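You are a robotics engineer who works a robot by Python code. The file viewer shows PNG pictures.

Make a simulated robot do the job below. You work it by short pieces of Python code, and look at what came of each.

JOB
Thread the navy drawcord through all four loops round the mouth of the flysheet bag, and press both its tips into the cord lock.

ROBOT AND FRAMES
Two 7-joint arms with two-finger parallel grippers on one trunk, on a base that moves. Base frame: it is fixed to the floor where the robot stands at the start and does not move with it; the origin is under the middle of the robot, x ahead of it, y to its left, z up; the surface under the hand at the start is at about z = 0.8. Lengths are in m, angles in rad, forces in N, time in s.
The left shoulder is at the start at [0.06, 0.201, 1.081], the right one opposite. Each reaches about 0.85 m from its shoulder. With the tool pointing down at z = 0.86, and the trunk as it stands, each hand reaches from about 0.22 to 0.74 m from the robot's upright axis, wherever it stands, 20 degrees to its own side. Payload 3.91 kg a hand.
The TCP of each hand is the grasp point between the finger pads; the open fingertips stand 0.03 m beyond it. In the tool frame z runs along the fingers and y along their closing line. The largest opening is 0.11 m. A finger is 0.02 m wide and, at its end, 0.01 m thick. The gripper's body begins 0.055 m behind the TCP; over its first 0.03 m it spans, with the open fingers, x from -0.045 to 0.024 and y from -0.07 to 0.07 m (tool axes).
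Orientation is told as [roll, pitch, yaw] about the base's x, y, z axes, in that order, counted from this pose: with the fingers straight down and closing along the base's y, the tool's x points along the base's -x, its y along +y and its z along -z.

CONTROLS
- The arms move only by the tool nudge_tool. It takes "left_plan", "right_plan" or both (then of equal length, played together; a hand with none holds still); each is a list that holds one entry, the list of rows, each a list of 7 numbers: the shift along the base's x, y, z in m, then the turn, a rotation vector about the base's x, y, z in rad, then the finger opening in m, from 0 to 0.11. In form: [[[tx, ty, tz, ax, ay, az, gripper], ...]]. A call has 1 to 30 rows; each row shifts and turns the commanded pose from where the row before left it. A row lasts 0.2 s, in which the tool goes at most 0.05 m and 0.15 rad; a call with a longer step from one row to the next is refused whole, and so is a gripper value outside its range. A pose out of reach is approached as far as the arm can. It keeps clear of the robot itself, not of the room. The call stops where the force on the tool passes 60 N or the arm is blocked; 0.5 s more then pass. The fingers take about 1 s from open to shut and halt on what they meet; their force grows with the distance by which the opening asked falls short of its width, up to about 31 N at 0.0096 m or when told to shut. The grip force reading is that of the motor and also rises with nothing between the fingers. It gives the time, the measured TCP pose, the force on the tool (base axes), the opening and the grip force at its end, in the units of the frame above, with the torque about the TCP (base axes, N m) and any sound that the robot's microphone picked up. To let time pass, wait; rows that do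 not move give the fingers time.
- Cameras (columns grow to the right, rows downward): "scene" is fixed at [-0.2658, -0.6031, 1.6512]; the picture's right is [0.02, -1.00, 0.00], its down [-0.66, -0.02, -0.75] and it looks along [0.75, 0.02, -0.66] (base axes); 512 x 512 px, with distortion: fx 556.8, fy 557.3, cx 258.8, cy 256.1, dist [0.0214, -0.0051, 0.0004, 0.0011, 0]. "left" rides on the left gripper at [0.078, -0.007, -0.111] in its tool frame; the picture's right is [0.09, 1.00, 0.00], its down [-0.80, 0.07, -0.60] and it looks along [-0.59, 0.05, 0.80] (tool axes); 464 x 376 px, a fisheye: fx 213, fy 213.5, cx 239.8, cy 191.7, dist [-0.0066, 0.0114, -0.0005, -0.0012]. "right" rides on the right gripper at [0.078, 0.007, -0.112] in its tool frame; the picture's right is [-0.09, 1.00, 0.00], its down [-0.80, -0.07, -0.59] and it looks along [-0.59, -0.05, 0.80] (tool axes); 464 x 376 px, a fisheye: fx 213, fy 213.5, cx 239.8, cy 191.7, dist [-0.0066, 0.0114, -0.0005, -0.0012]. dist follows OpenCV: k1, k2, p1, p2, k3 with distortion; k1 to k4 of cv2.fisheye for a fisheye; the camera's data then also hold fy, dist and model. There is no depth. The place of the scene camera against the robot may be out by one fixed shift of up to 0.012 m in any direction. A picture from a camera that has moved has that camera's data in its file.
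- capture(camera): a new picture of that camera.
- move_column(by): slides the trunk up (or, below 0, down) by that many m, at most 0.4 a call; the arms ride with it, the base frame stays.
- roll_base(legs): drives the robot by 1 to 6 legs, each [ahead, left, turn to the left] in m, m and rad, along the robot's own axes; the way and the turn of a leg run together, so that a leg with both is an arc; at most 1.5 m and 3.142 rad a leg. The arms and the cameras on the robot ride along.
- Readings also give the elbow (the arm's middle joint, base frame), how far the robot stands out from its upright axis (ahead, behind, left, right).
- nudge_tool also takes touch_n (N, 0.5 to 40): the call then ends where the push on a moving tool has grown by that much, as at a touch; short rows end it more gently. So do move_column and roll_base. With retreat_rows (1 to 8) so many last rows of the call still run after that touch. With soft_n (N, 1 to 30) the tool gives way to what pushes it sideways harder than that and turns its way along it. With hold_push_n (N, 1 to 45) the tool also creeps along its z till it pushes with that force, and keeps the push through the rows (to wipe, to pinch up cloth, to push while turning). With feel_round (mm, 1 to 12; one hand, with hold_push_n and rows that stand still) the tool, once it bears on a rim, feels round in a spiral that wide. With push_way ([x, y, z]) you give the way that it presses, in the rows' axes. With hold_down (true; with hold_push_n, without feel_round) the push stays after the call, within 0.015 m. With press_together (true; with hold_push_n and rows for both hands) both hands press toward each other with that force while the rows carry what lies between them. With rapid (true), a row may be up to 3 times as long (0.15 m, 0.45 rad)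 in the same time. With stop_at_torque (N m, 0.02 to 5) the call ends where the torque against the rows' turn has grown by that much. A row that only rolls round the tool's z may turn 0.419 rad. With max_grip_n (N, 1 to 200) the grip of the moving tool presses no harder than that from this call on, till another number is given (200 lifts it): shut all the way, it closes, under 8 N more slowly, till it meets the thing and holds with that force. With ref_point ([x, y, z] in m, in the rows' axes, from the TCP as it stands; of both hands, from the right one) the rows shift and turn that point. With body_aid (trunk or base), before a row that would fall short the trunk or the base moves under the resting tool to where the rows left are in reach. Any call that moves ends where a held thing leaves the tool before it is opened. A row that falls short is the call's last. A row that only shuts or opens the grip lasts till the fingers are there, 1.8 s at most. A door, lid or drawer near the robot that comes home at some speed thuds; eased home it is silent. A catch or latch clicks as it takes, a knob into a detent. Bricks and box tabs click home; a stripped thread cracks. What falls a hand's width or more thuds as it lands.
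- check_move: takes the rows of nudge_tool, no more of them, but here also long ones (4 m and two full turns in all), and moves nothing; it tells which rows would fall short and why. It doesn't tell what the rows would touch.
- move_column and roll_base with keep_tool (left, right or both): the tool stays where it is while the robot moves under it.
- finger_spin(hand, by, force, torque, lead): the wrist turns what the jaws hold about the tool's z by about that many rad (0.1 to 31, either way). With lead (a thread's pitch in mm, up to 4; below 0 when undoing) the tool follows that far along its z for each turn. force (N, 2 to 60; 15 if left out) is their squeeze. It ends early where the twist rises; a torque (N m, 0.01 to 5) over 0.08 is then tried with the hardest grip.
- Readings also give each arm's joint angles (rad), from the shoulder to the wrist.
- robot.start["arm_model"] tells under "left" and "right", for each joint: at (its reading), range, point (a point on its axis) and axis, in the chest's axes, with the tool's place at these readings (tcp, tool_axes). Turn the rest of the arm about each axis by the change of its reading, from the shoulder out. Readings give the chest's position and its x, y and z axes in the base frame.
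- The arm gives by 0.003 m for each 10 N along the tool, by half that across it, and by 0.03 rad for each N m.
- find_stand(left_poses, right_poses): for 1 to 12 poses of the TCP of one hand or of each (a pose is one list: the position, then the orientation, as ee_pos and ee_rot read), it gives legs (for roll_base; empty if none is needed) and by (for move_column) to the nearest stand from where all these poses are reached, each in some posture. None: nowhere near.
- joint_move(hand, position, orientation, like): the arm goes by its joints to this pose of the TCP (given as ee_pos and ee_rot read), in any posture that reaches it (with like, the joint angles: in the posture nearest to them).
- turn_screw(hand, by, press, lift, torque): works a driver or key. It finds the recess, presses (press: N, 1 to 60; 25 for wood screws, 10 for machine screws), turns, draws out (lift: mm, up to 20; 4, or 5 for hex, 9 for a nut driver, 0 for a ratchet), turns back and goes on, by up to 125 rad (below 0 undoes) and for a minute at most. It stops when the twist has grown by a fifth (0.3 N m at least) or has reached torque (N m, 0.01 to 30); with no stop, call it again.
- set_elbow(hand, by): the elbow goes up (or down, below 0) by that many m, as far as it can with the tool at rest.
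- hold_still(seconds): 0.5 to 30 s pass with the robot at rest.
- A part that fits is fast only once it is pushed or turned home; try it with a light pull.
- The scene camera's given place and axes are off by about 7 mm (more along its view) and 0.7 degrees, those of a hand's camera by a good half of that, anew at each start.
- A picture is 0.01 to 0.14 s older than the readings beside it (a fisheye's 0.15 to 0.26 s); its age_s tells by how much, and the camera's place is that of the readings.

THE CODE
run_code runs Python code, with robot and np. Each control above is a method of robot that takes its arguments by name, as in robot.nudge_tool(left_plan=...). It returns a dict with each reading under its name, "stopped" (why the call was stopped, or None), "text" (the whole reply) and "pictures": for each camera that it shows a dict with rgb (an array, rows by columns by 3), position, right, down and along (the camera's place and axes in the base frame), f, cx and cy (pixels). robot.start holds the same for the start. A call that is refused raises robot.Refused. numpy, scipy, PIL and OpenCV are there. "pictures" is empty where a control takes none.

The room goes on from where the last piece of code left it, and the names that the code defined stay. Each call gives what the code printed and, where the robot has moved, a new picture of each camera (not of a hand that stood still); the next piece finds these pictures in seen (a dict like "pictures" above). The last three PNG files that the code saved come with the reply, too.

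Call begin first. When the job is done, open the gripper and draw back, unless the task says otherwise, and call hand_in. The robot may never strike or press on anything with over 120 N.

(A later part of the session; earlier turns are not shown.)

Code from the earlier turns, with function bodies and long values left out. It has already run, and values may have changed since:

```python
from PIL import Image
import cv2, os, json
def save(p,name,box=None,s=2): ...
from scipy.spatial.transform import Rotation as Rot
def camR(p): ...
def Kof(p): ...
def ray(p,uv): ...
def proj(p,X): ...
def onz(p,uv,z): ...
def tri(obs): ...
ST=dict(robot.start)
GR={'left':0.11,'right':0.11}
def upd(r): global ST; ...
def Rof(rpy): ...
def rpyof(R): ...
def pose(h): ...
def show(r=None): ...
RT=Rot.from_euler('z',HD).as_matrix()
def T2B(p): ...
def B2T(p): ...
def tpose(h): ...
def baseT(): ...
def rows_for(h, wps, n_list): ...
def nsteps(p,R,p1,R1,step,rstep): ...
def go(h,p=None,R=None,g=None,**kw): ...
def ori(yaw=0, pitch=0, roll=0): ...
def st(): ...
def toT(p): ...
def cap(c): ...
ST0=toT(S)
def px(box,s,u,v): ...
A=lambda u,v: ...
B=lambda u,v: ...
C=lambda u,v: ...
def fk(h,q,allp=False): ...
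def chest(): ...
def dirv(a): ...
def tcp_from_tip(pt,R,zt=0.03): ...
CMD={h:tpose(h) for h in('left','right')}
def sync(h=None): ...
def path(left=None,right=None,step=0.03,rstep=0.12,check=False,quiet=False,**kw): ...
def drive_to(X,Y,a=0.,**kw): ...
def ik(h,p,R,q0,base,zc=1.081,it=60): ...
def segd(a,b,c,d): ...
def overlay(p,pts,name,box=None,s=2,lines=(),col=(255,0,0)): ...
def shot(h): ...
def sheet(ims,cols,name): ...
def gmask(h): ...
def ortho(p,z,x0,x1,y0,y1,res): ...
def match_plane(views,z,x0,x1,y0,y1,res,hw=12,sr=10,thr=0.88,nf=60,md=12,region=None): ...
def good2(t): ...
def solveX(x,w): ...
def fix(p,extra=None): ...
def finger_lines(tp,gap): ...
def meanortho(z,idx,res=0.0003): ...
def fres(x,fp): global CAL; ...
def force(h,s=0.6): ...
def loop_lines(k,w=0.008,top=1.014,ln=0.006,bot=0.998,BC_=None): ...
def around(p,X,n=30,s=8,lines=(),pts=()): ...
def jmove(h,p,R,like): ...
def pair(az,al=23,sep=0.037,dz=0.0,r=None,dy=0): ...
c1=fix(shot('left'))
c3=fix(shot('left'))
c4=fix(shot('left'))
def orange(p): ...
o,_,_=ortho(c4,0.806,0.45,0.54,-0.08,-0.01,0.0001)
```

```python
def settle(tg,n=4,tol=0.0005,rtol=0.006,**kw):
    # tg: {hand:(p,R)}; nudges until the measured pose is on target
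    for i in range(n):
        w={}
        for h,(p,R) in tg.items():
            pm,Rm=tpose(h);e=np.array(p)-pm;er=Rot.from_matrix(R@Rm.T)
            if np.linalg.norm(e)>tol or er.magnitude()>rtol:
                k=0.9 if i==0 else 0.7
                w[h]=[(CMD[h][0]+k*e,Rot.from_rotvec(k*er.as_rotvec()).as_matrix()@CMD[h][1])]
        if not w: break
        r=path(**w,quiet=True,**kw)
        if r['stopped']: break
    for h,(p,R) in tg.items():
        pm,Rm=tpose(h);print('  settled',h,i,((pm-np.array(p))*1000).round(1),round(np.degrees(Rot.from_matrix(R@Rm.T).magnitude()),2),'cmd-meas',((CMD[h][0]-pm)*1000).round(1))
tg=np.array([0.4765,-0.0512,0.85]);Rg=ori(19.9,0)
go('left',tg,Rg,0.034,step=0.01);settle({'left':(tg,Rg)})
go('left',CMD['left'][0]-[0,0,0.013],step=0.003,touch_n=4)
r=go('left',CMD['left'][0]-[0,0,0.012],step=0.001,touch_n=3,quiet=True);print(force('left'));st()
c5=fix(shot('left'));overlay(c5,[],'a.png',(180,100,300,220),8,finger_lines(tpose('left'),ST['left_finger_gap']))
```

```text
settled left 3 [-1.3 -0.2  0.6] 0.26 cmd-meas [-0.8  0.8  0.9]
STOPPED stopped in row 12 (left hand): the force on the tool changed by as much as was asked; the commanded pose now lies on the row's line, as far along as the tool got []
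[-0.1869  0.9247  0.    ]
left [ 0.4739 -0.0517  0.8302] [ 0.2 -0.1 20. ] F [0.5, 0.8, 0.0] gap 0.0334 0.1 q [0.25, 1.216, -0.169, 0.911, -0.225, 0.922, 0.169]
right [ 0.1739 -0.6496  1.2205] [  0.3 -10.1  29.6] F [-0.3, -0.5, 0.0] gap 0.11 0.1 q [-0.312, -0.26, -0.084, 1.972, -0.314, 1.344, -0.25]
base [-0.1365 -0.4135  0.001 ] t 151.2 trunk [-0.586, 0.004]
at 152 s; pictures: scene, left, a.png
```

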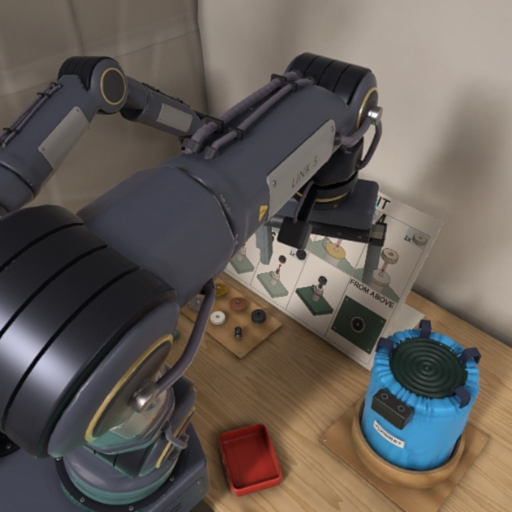

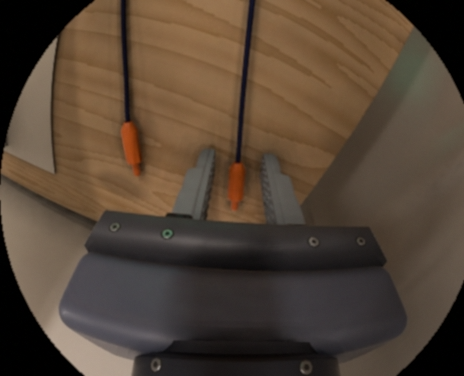

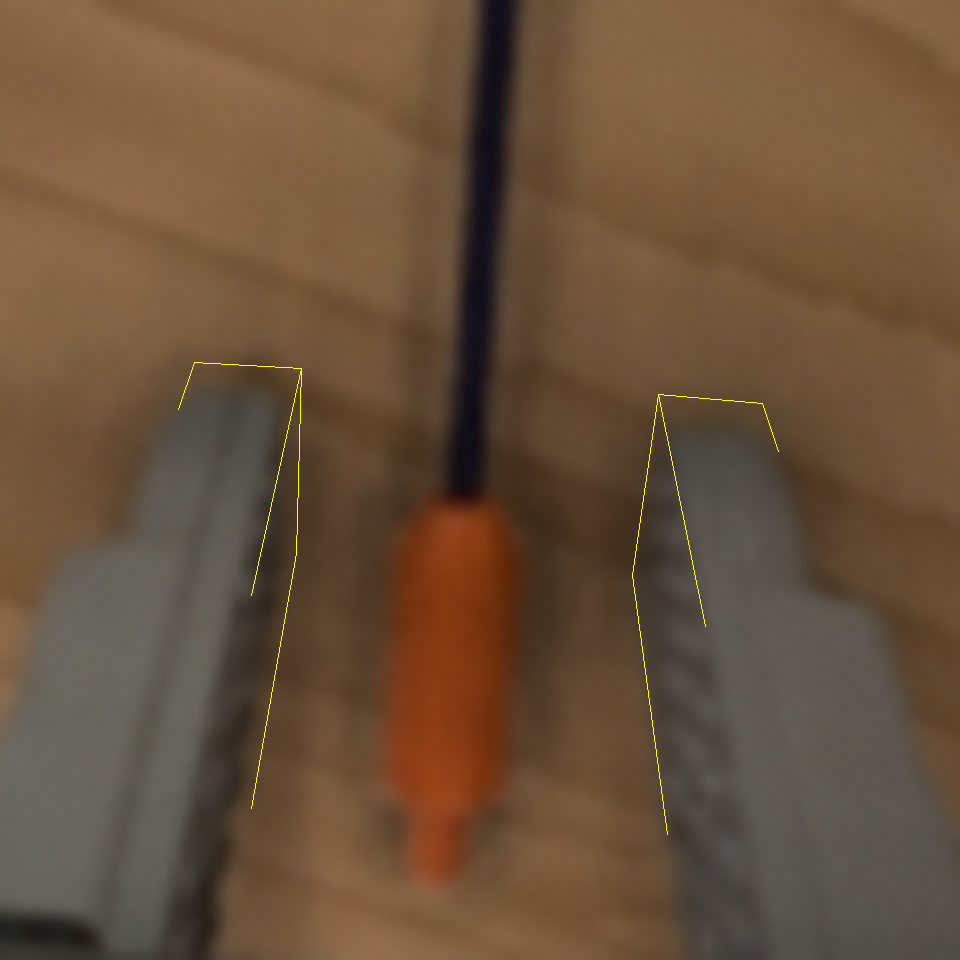

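```python
go('left',CMD['left'][0]+0.0025*dirv(19.9)+[0,0,0.0012]);st()
def grip(h,g,n=1,**kw):
    r=upd(robot.nudge_tool(**{h+'_plan':[[[0,0,0,0,0,0,float(g)]]*n]},**kw));GR[h]=g
    print(h,'gap',r[h+'_finger_gap'],'grip',r[h+'_grasp_force'],'F',np.array(r[h+'_wrist_force'])@RT,r['stopped']);return r
grip('left',0.0,2);st()
go('left',CMD['left'][0]+[-0.01,-0.005,0.04],step=0.01);st()
c6=fix(shot('left'));overlay(c6,[],'a.png',(180,100,300,220),8,finger_lines(tpose('left'),ST['left_finger_gap']))
```

```text
left [ 0.4769 -0.0508  0.8328] [ 0.2 -0.1 20. ] F [-0.4, 0.0, 0.1] gap 0.0334 0.0 q [0.25, 1.222, -0.168, 0.895, -0.225, 0.932, 0.169]
right [ 0.1739 -0.6496  1.2204] [  0.3 -10.1  29.6] F [-0.6, 0.7, 0.5] gap 0.11 0.1 q [-0.312, -0.26, -0.084, 1.972, -0.314, 1.344, -0.25]
base [-0.1365 -0.4135  0.001 ] t 152.1 trunk [-0.586, 0.004]
left gap 0.0111 grip 31.3 F [-0.1491 -0.2789  0.3   ] None
left [ 0.4765 -0.0508  0.8329] [ 0.2  0.1 20. ] F [-0.3, -0.1, 0.3] gap 0.0111 31.3 q [0.25, 1.222, -0.168, 0.897, -0.225, 0.932, 0.169]
right [ 0.1739 -0.6496  1.2204] [  0.3 -10.1  29.6] F [0.3, 0.9, 0.0] gap 0.11 0.0 q [-0.311, -0.26, -0.084, 1.972, -0.314, 1.344, -0.25]
base [-0.1365 -0.4135  0.001 ] t 153.1 trunk [-0.586, 0.004]
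left [ 0.4685 -0.0554  0.8718] [ 0.3  0.  19.8] F [0.6, -0.3, -0.7] gap 0.0111 31.1 q [0.216, 1.114, -0.173, 0.995, -0.225, 0.949, 0.18]
right [ 0.1739 -0.6496  1.2204] [  0.3 -10.1  29.6] F [0.0, 0.2, 0.5] gap 0.11 0.0 q [-0.311, -0.258, -0.084, 1.97, -0.314, 1.344, -0.25]
base [-0.1365 -0.4135  0.001 ] t 154.6 trunk [-0.586, 0.004]
at 155 s; pictures: scene, left, a.png
```

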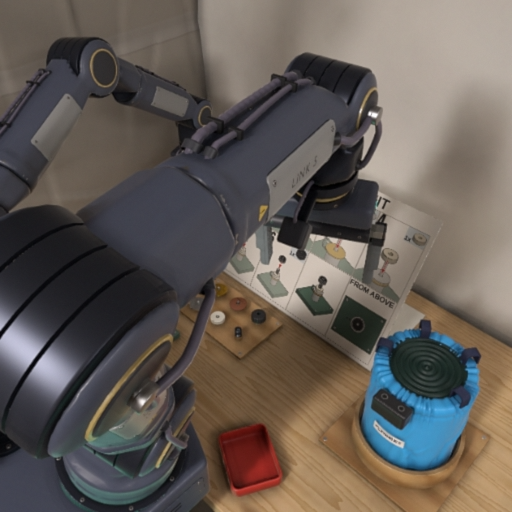

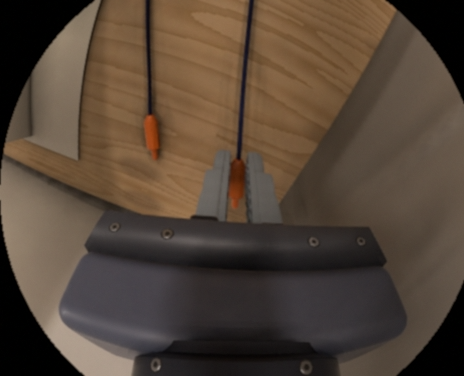

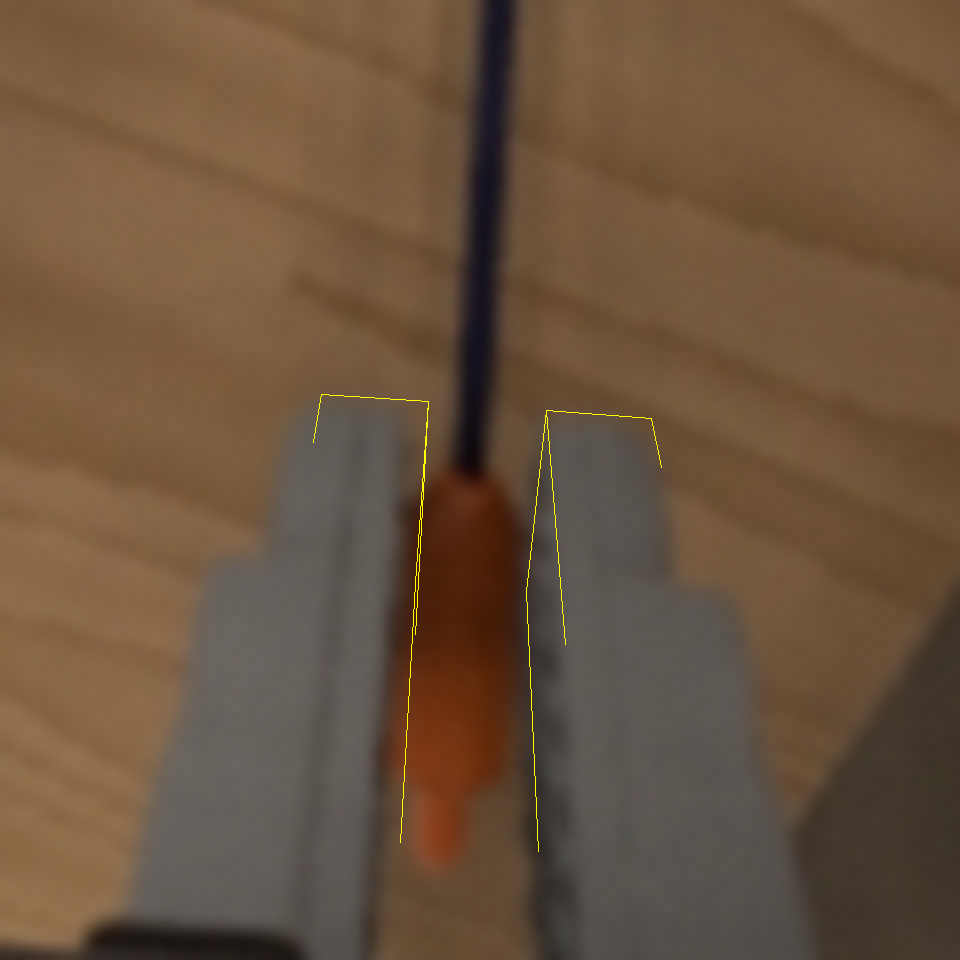

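```python
path(left=[([0.41,-0.09,0.96],ori(15,-10)),([0.33,-0.12,1.10],ori(8,-30)),([0.31,-0.13,1.25],ori(0,-45))],step=0.015,rstep=0.06)
st();print(B2T(ST['left_elbow']),ST['stands out'])
path(right=[([0.12,-0.55,1.15],ori(65,-35))])
save(shot('right'),'a.png',None,2)
```

```text
left [ 0.3094 -0.1283  1.251 ] [ -0.1 -45.   -0.3] F [-1.0, 0.8, -0.5] gap 0.0111 30.8 q [-0.353, -0.187, -0.264, 1.963, -0.595, 0.635, 0.269]
right [ 0.1734 -0.6488  1.219 ] [  0.3 -10.1  29.6] F [0.1, 0.8, 0.7] gap 0.11 0.1 q [-0.311, -0.257, -0.086, 1.97, -0.314, 1.344, -0.251]
base [-0.1365 -0.4135  0.001 ] t 161.4 trunk [-0.586, 0.004]
[-0.1412 -0.077   1.4466] [0.479, 0.287, 0.403, 0.408]
at 164 s; pictures: scene, right, left, a.png
```

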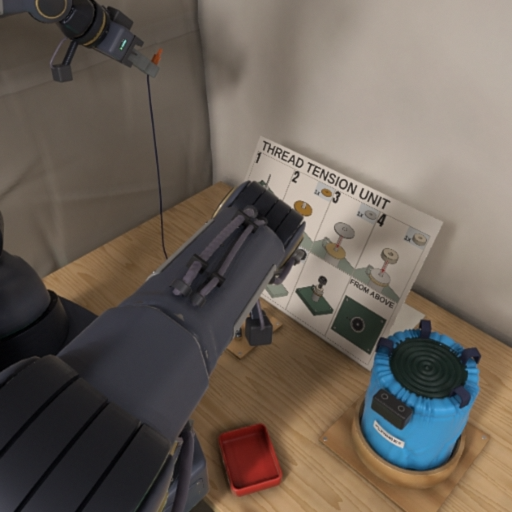

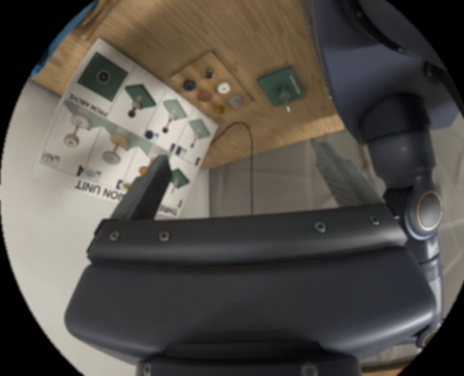

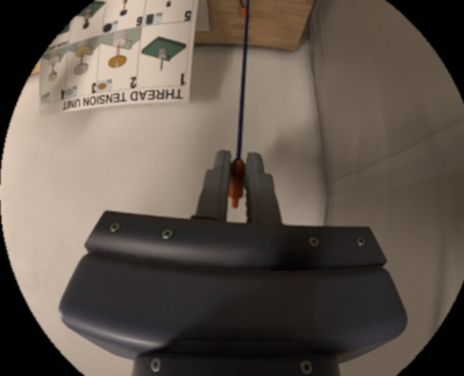

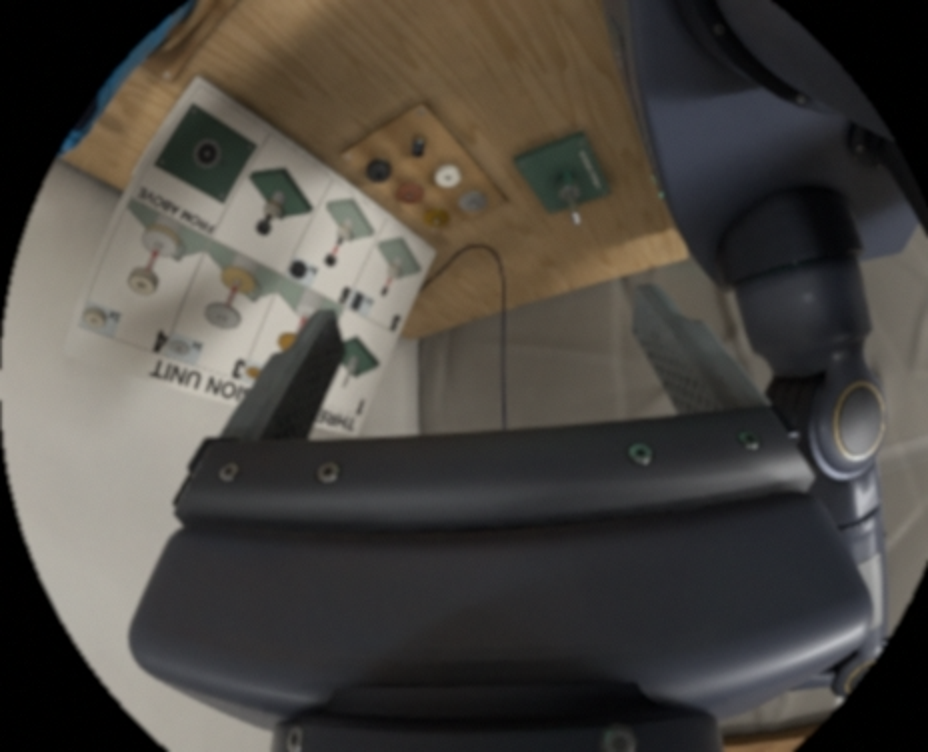

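```python
W=[([0.31,-0.13,1.42],ori(0,-62)),([0.29,-0.14,1.55],ori(0,-75)),([0.26,-0.16,1.63],ori(0,-82))]
path(left=W,check=True)
path(left=W[:2],step=0.012,rstep=0.06);st();print(B2T(ST['left_elbow']),ST['stands out'])
save(shot('right'),'a.png',None,2)
```

```text
every row is in reach
ERR left [-0.0031 -0.0008  0.0014] 0.0029771990590251
left [ 0.2931 -0.1392  1.5486] [ -0.1 -75.   -0.1] F [-0.4, -0.5, -0.8] gap 0.0111 31.0 q [-0.438, -0.264, 0.024, 1.398, -0.716, 0.869, 0.305]
right [ 0.1194 -0.5521  1.1499] [  0.1 -35.   64.7] F [0.0, 0.3, -0.3] gap 0.11 0.1 q [-0.576, -0.447, -0.311, 2.41, 0.0, 0.859, -0.895]
base [-0.1365 -0.4135  0.001 ] t 170.1 trunk [-0.586, 0.004]
[-0.1576 -0.0685  1.4363] [0.463, 0.287, 0.421, 0.455]
at 171 s; pictures: scene, left, a.png
```

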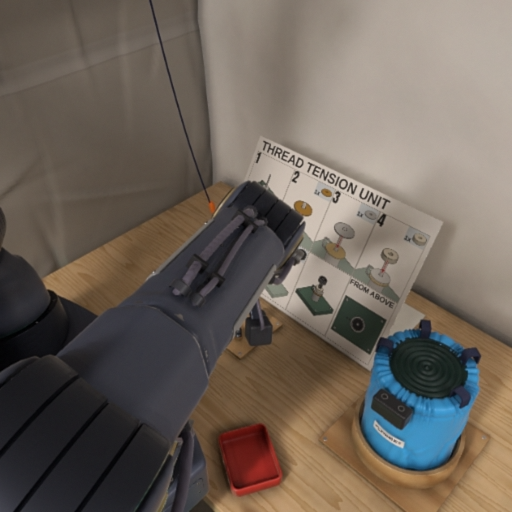

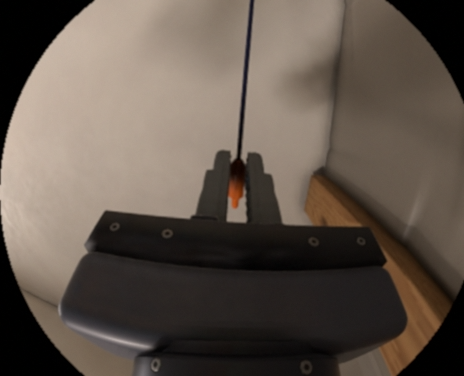

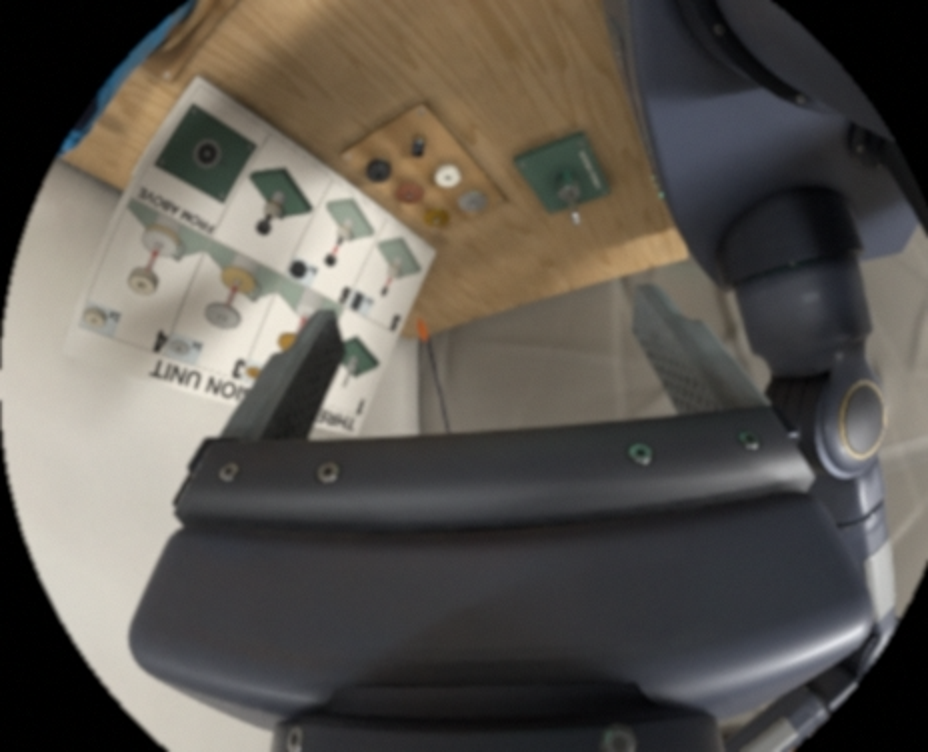

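```python
def blobs(p,thr=0.17,minn=4):
    m=(orange(p)>thr)&(np.asarray(p['rgb'])[...,0]>70);a=np.asarray(p['rgb']).astype(float)
    m&=(a[...,1]>0.25*a[...,0])
    n,lab,stt,cen=cv2.connectedComponentsWithStats(m.astype(np.uint8))
    return [(cen[i].round(1),stt[i,4]) for i in range(1,n) if stt[i,4]>=minn]
for k in range(3):
    for i in range(5):
        p=shot('right');print(ST['time_s'],blobs(p))
    upd(robot.hold_still(seconds=8))
save(shot('right'),'a.png',None,2)
```

```text
175.0 []
175.8 [(array([236.8, 152.4]), np.int32(5))]
176.7 []
177.5 [(array([239. , 151.5]), np.int32(4))]
178.1 [(array([239.6, 151.3]), np.int32(7))]
186.9 [(array([241.5, 150.5]), np.int32(6))]
187.4 [(array([241.5, 150.5]), np.int32(6))]
187.9 [(array([241.5, 150.5]), np.int32(6))]
188.4 [(array([241.3, 150.2]), np.int32(6))]
188.9 [(array([241.4, 150.1]), np.int32(7))]
197.4 [(array([241.5, 150.5]), np.int32(6))]
198.0 [(array([241.5, 150.5]), np.int32(6))]
198.5 [(array([241.5, 150.5]), np.int32(6))]
199.0 [(array([241.4, 150.6]), np.int32(5))]
199.5 [(array([241.5, 150.5]), np.int32(4))]
at 208 s; pictures: scene, a.png
```

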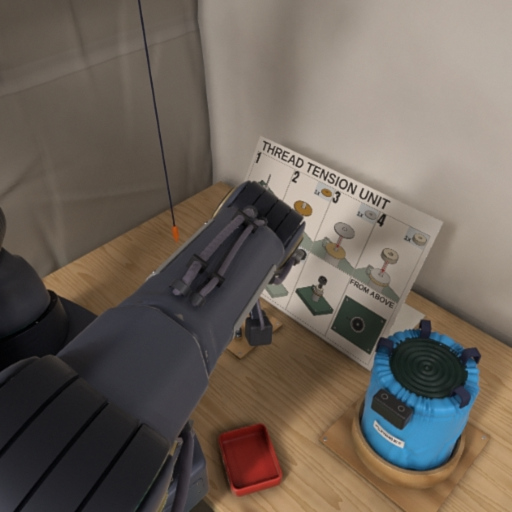

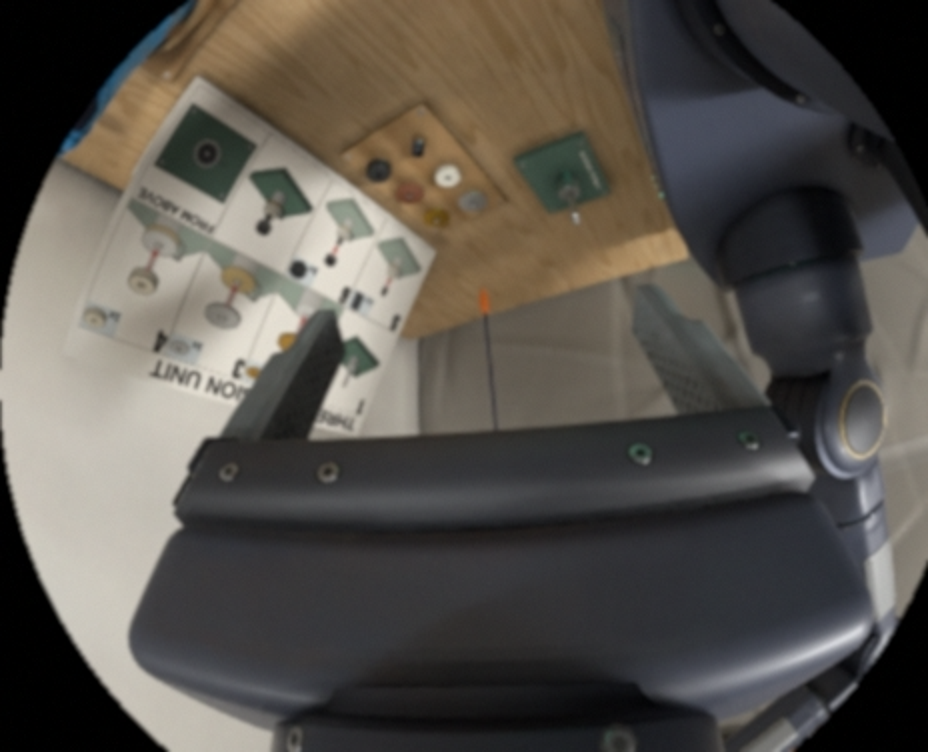

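```python
pr=fix(shot('right'));print(tri([(ST0,(177.5,242)),(pr,(242,143.5))]))
path(left=[([0.24,-0.17,1.63],ori(0,-82))],step=0.01,rstep=0.04);upd(robot.hold_still(seconds=3))
drive_to(-0.145,-0.717,0.0,touch_n=15);upd(robot.hold_still(seconds=5));st()
save(shot('right'),'a.png',None,2)
```

```text
(array([ 0.3188, -0.1618,  0.8618]), [array([-0.7,  1.2]), array([-0.6,  0.8])])
base [-0.1486 -0.723  -0.001 ] None
left [ 0.2345 -0.4819  1.6292] [  2.3 -82.   -2.9] F [0.0, -0.6, -0.6] gap 0.011 31.0 q [-0.433, -0.251, 0.262, 1.227, -0.862, 1.026, 0.386]
right [ 0.1099 -0.8636  1.1492] [  0.1 -34.9  64.2] F [0.5, -1.0, 0.0] gap 0.11 0.0 q [-0.576, -0.447, -0.311, 2.41, 0.0, 0.859, -0.895]
base [-0.1486 -0.7229 -0.001 ] t 226.2 trunk [-0.586, 0.004]
at 227 s; pictures: scene, right, left, a.png
```

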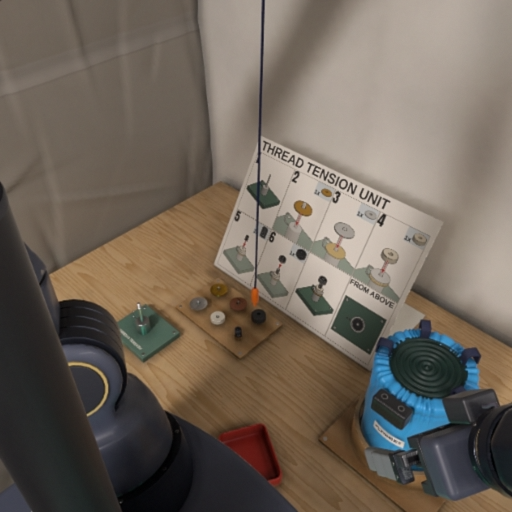

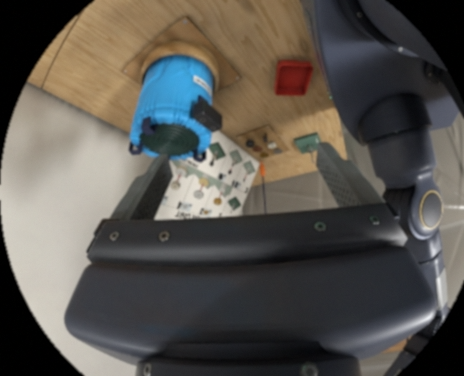

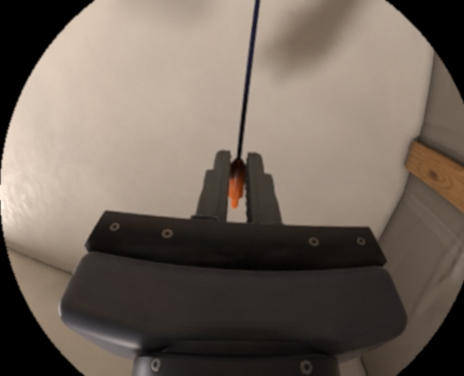

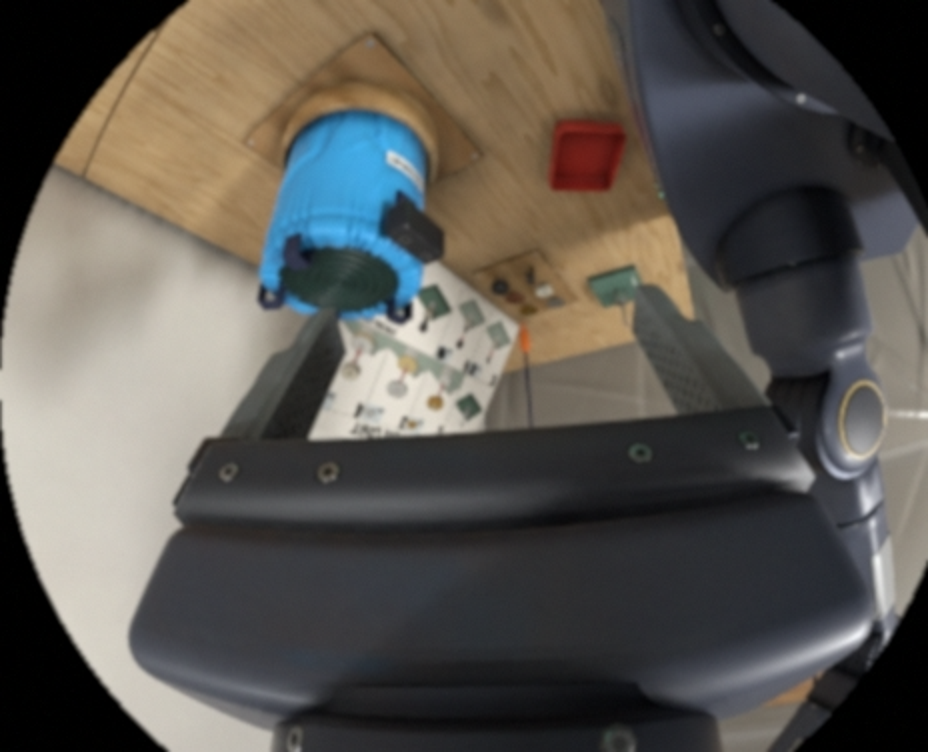

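```python
from PIL import ImageDraw
def tmap(p,name,z=0.803,pts=(),x0=0,x1=0.5,y0=-0.95,y1=-0.1,res=0.0007):
    o=ortho(p,z,x0,x1,y0,y1,res)[0][::-1,::-1];im=Image.fromarray(o.copy());d=ImageDraw.Draw(im)
    f=lambda X,Y:((y1-Y)/res,(x1-X)/res)
    for X in np.arange(np.ceil(x0*10)/10,x1,0.1): d.line([f(X,y0),f(X,y1)],fill=(255,255,255));d.text(f(X,y1),'%.1f'%X)
    for Y in np.arange(np.ceil(y0*10)/10,y1,0.1): d.line([f(x0,Y),f(x1,Y)],fill=(255,255,255));d.text(f(x1,Y),'%.1f'%Y)
    if len(pts): d.line([f(*q[:2]) for q in pts],fill=(255,0,0),width=2)
    im.save(name)
lay=[(0.14,-0.39),(0.18,-0.47),(0.28,-0.52),(0.29,-0.59),(0.23,-0.64)]
ST0['hand']='scene';tmap(ST0,'a.png',pts=lay)
zs=1.49-np.r_[0,np.cumsum(np.linalg.norm(np.diff(lay,axis=0),axis=1))];print(zs)
Wl=[]
for (X,Y),z,pit in zip(lay,zs,(-55,-50,-45,-40,-35)):
    R=ori(0,pit);Wl.append((tcp_from_tip([X,Y,z],R,0.027),R))
Wl=[(Wl[0][0]+[0.02,0,0.09],ori(0,-70))]+Wl
path(left=Wl,check=True)
```

```text
[1.49   1.4006 1.2888 1.218  1.1399]
every row is in reach
at 227 s; pictures: scene, a.png
```

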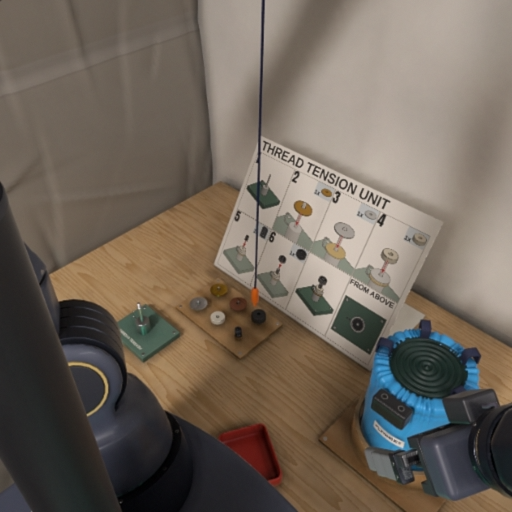

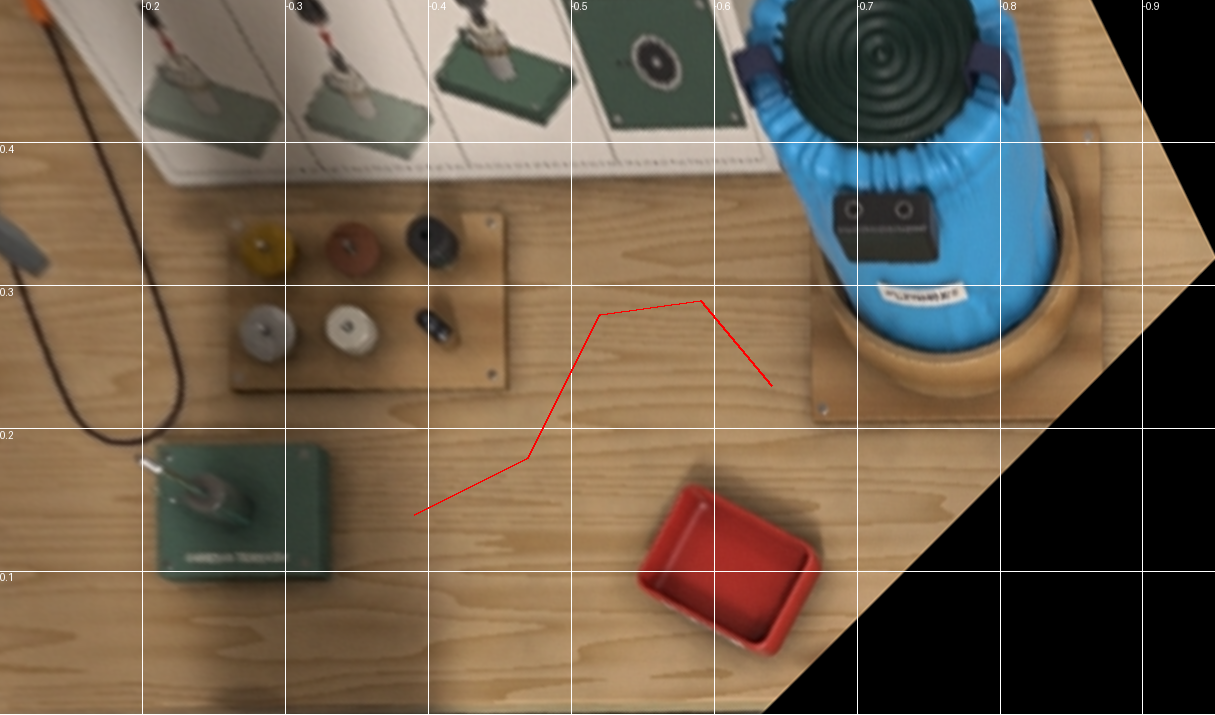

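```python
path(right=[([0.16,-0.93,1.17],ori(70,-25))])
path(left=Wl[:1],step=0.008,rstep=0.04);upd(robot.hold_still(seconds=4))
path(left=Wl[1:],step=0.01,rstep=0.05);st()
tmap(shot('scene'),'a.png')
```

```text
ERR right [ 0.0012  0.0028 -0.0007] 0.005284254189962116
left [ 0.2154 -0.6411  1.1618] [ -0.1 -35.1   0.1] F [0.0, -0.3, -0.5] gap 0.011 31.2 q [-0.463, 0.044, 0.305, 2.231, -0.948, 0.853, 1.306]
right [ 0.1584 -0.9327  1.1711] [ -0.  -25.3  69.8] F [0.3, -0.5, -1.4] gap 0.11 0.1 q [-0.555, -0.279, -0.475, 2.122, -0.08, 1.117, -1.131]
base [-0.1486 -0.7229 -0.001 ] t 250.2 trunk [-0.586, 0.004]
at 251 s; pictures: scene, right, left, a.png
```

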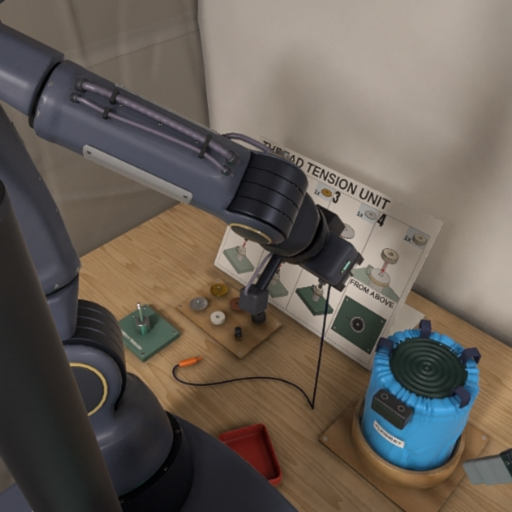

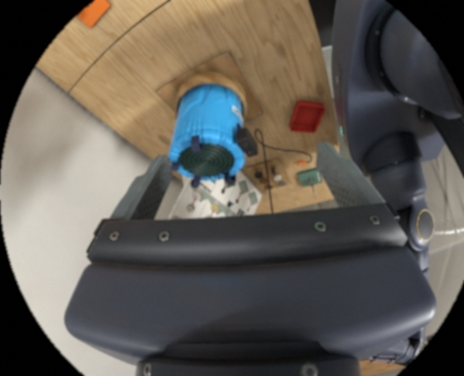

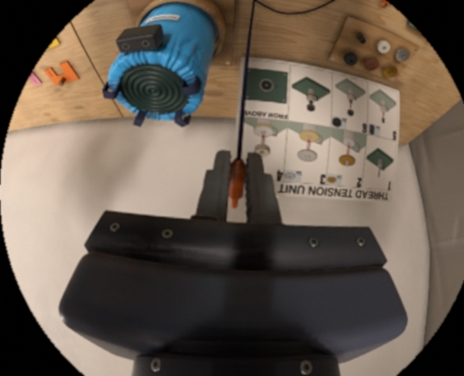

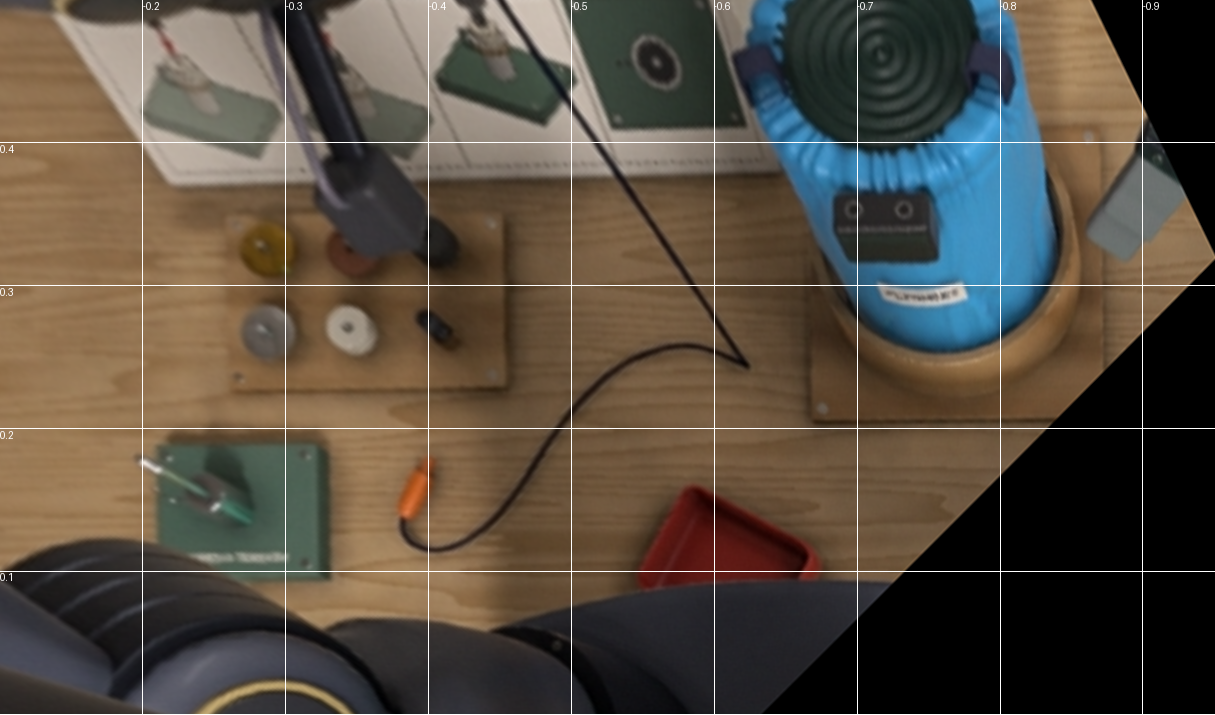

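```python
from scipy.spatial import cKDTree
def boxpts(x0,x1,y0,y1,z0,z1,d=0.005):
    g=[np.linspace(a,b,max(2,int(np.ceil((b-a)/d))+1)) for a,b in((x0,x1),(y0,y1),(z0,z1))]
    P=np.array(np.meshgrid(*g,indexing='ij')).reshape(3,-1).T
    m=np.any((np.abs(P-[x0,y0,z0])<1e-9)|(np.abs(P-[x1,y1,z1])<1e-9),axis=1);return P[m]
BODY=np.r_[boxpts(-.024,.024,-.072,.072,-.125,-.055),boxpts(-.048,-.024,-.025,.025,-.125,-.078),boxpts(.055,.105,-.03,.03,-.14,-.09),
  [[.045*np.cos(a),.045*np.sin(a),z] for a in np.arange(0,6.28,.15) for z in np.arange(-.25,-.125,.006)]]
def handpts(p,R,g):
    F=[boxpts(-.01,.01,*sorted([s*g/2,s*(g/2+.011)]),.01,.03,.003) for s in(-1,1)]+[boxpts(-.012,.012,*sorted([s*g/2,s*(g/2+.018)]),-.055,.01,.004) for s in(-1,1)]
    return np.concatenate([BODY]+F)@R.T+p
def hh(a,b,ga=None,gb=None):
    return cKDTree(handpts(a[0],a[1],GR['left'] if ga is None else ga)).query(handpts(b[0],b[1],GR['right'] if gb is None else gb))[0].min()
def interp(a,b,t): return (a[0]+(np.array(b[0])-a[0])*t,Rot.from_rotvec(Rot.from_matrix(b[1]@a[1].T).as_rotvec()*t).as_matrix()@a[1])
def clear(left=None,right=None):
    n=len(left or right);Lp=[CMD['left']]+([w[:2] for w in left] if left else [CMD['left']]*n);Rp=[CMD['right']]+([w[:2] for w in right] if right else [CMD['right']]*n)
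    gl=max(ST['left_finger_gap'],0.012);gr=ST['right_finger_gap']
    return [round(min(hh(interp(Lp[i],Lp[i+1],t),interp(Rp[i],Rp[i+1],t),gl,gr) for t in(.25,.5,.75,1)),3) for i in range(n)]
Rl=ori(-80,-25);TP=np.array([0.245,-0.655,1.11])
path(left=[(tcp_from_tip(TP,Rl,0.027),Rl)],step=0.01,rstep=0.08)
p,R=tpose('left');tc=p+R@[-0.02,0,0.027]
Wr=[]
for yaw,pit,off in[(100,-35,(0,0,.06)),(100,-55,(-.01,0,.05)),(60,-50,(0,0.01,.065)),(30,-55,(0.01,0,.075)),(70,-75,(0.0,0,.05)),(130,-55,(0.0,0.0,.06)),(150,-50,(0.02,0,.07)),(100,-45,(0.03,0.0,.06))]:
    Rr_=ori(yaw,pit);Wr.append((tc-Rr_@np.array(off),Rr_))
print(clear(right=Wr));print([handpts(*w,0.11)[:,2].min().round(3) for w in Wr]);path(right=Wr,check=True)
```

```text
[np.float64(0.043), np.float64(0.042), np.float64(0.025), np.float64(0.004), np.float64(0.017), np.float64(0.034), np.float64(0.005), np.float64(0.01)]
[np.float64(1.138), np.float64(1.105), np.float64(1.134), np.float64(1.136), np.float64(1.054), np.float64(1.119), np.float64(1.152), np.float64(1.154)]
every row is in reach
at 255 s; pictures: scene, left
```

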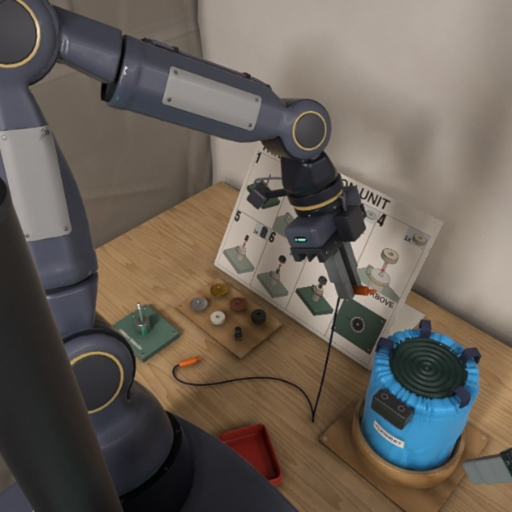

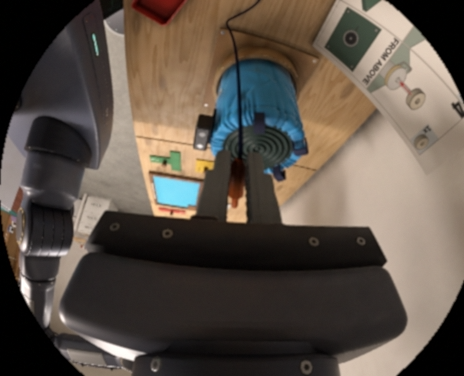

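```python
Wr=[]
for yaw,pit,off in[(100,-35,(0,0,.06)),(100,-55,(-.01,0,.05)),(60,-50,(0,0.01,.065)),(30,-65,(0.01,0,.075)),(70,-72,(0.0,0,.05)),(130,-55,(0.0,0.0,.06)),(150,-60,(0.02,0,.07)),(100,-55,(0.03,0.0,.06))]:
    Rr_=ori(yaw,pit);off=np.array(off,float)
    while hh(CMD['left'],(tc-Rr_@off,Rr_),0.012,0.11)<0.028: off[2]+=0.004
    Wr.append((tc-Rr_@off,Rr_))
cl=clear(right=Wr);print(cl,[handpts(*w,0.11)[:,2].min().round(3) for w in Wr])
TV=[]
if min(cl)>0.018:
    for w_ in Wr:
        r=path(right=[w_],step=0.02,rstep=0.1)
        if r['stopped']: break
        q=shot('right');q['other']=tpose('left');TV.append(q)
    sheet([around(fix(q),tc,45,4.5,finger_lines(q['other'],0.012)) for q in TV],4,'a.png')
st()
```

```text
[np.float64(0.043), np.float64(0.042), np.float64(0.031), np.float64(0.027), np.float64(0.03), np.float64(0.034), np.float64(0.029), np.float64(0.028)] [np.float64(1.138), np.float64(1.105), np.float64(1.139), np.float64(1.126), np.float64(1.062), np.float64(1.119), np.float64(1.149), np.float64(1.143)]
ERR right [-0.0032  0.0024  0.0013] 0.003908745171167369
ERR right [-0.0023  0.0021 -0.0018] 0.006234739881928209
ERR right [-0.004  -0.0002 -0.0004] 0.006501435726530422
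ERR right [-0.0034  0.0012  0.0001] 0.0067691056362606155
STOPPED None ['right hand out of reach, approached as far as the arm can: row 4 (row 4: joint 5, 6 at its end (1 is at the shoulder); short by 0.004 m and 0.017 rad)']
ERR right [ 0.0027 -0.0003  0.0015] 0.024251051698870908
left [ 0.2442 -0.6439  1.1351] [ -0.1 -25.  -79.6] F [0.3, -0.1, -0.7] gap 0.011 31.2 q [-0.126, 0.204, 0.19, 1.962, 0.019, 0.88, -1.103]
right [ 0.2526 -0.7052  1.1761] [ -0.6 -54.9  99.3] F [0.1, 0.6, 0.8] gap 0.11 0.0 q [-0.162, 0.393, 0.147, 1.829, -2.457, -0.99, 1.326]
base [-0.1486 -0.7229 -0.001 ] t 276.1 trunk [-0.586, 0.004]
at 276 s; pictures: scene, right, a.png
```

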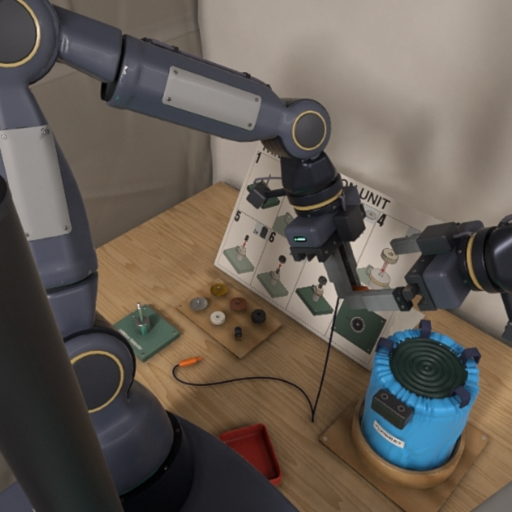

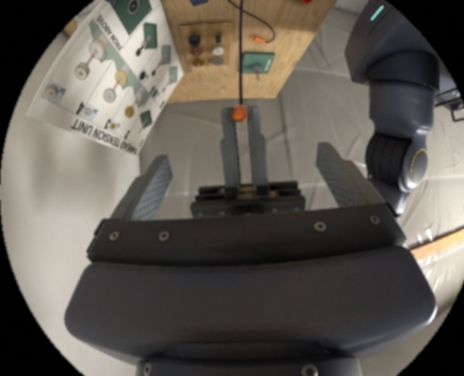

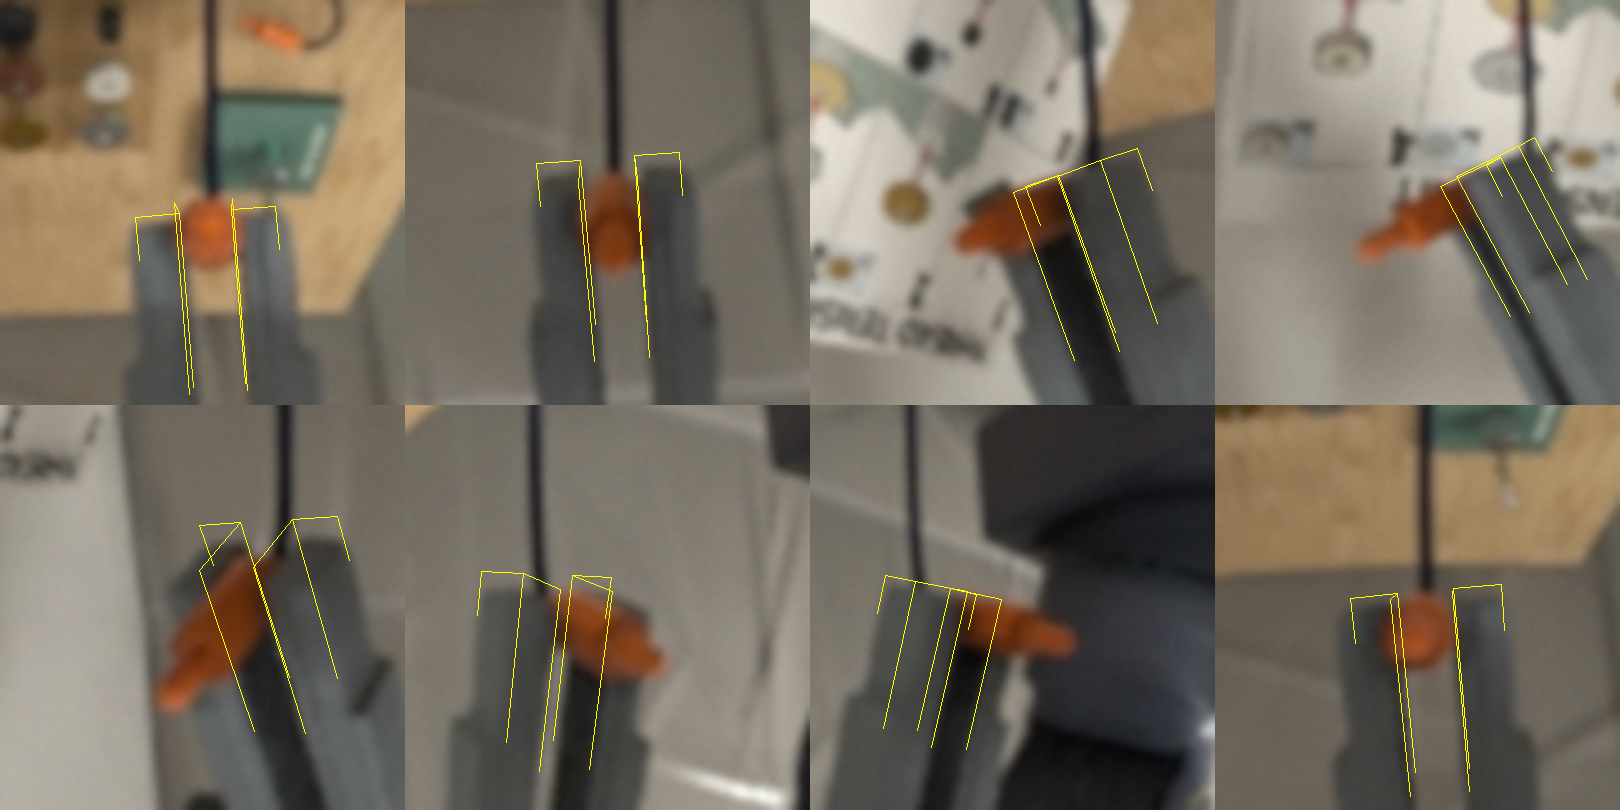

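```python
from scipy.ndimage import map_coordinates
def tip_profile(Lb=0.036,Lp=0.047,r=0.006,rp=0.0026,tl=0.007,r0=0.0035):
    return np.array([(0,0),(0,r0),(tl*.5,r0+(r-r0)*.65),(tl,r),(Lb-.0012,r),(Lb,r-.0012),(Lb,rp),(Lp-.0015,rp),(Lp,rp-.0012),(Lp,0)])
PROF=tip_profile()
def sdf2(s,rho,pr):
    Q=np.stack([s,rho],-1)[...,None,:];a=pr[:-1];b=pr[1:]-a
    t=np.clip(((Q-a)*b).sum(-1)/((b*b).sum(-1)+1e-15),0,1);d=np.linalg.norm(Q-a-t[...,None]*b,axis=-1).min(-1)
    ins=(s>0)&(s<pr[-1,0])&(rho<np.interp(s,pr[1:-1,0]+np.arange(len(pr)-2)*1e-9,pr[1:-1,1]))
    return np.where(ins,-d,d)
def sil_dist(o,d,rear,ax,pr):
    c=rear+ax*0.023;t0=d@(c-o);ts=t0[:,None]+np.linspace(-.03,.03,61)
    for k in range(2):
        X=o+d[:,None,:]*ts[...,None]-rear;s=X@ax;rho=np.linalg.norm(X-s[...,None]*ax,axis=-1);D=sdf2(s,rho,pr)
        if k==0: ts=ts[np.arange(len(d)),D.argmin(1)][:,None]+np.linspace(-.001,.001,9)
    return D.min(1)
def omeas(p):
    a=cv2.GaussianBlur(np.asarray(p['rgb']).astype(np.float32),(0,0),0.6); return a[...,0]-1.75*a[...,1]+0.75*a[...,2]
def tip_contour(p,X,n=40):
    m=omeas(p);u,v=proj(p,X).round().astype(int);u0,v0=max(u-n,0),max(v-n,0);c=m[v0:v+n,u0:u+n];S_=4
    c=cv2.resize(c,None,fx=S_,fy=S_,interpolation=cv2.INTER_CUBIC)
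    mx=cv2.dilate(c,cv2.getStructuringElement(cv2.MORPH_ELLIPSE,(25,25)))
    bg=np.clip(np.median(c),-5,10)
    mk=((c-bg)>0.5*(mx-bg))&(c>bg+9)
    nn,lab,stt,cen=cv2.connectedComponentsWithStats(mk.astype(np.uint8))
    if nn<2: return np.zeros((0,2))
    ctr=np.array([u-u0,v-v0])*S_
    sc=[stt[i,4]*np.mean(c[lab==i])/(1+(np.linalg.norm(cen[i]-ctr)/40)**2) for i in range(1,nn)];i=1+int(np.argmax(sc))
    cs=max(cv2.findContours((lab==i).astype(np.uint8),cv2.RETR_EXTERNAL,cv2.CHAIN_APPROX_NONE)[0],key=len)[:,0][::5]
    return (cs+.5)/S_-.5+[u0,v0]
def tip_lines(p,rear,ax,pr=None):
    pr=PROF if pr is None else pr;n=np.cross(ax,rear-p['position']);n/=np.linalg.norm(n)
    return [np.array([rear+ax*s+n*r for s,r in pr]+[rear+ax*s-n*r for s,r in pr[::-1]])]
def drawc(p,X,cs,lines=(),n=36,s=6):
    im=around(p,X,n,s,lines);u,v=proj(p,X).round().astype(int);d=ImageDraw.Draw(im)
    for a,b in cs: d.point(((a+.5-u+n)*s-.5,(b+.5-v+n)*s-.5),fill=(0,255,255));d.point(((a+.5-u+n)*s+.5,(b+.5-v+n)*s-.5),fill=(0,255,255))
    return im
own=shot('left');own['other']=own['tcp']
TVa=TV+[own]
def tipw(tp,par):
    p,R=tp;ax=R@np.array([-np.cos(par[3])*np.cos(par[4]),np.sin(par[4]),np.sin(par[3])*np.cos(par[4])]);return p+R@np.array(par[:3]),ax
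par0=np.array([0.004,0,0.026,0,0])
for q in TVa:
    re,ax=tipw(q['other'],par0);q['cs']=tip_contour(fix(q),re+ax*.026)
sheet([drawc(fix(q),tipw(q['other'],par0)[0]+tipw(q['other'],par0)[1]*.024,q['cs'],tip_lines(fix(q),*tipw(q['other'],par0))) for q in TVa],3,'a.png')
```

```text
at 277 s; pictures: scene, a.png
```

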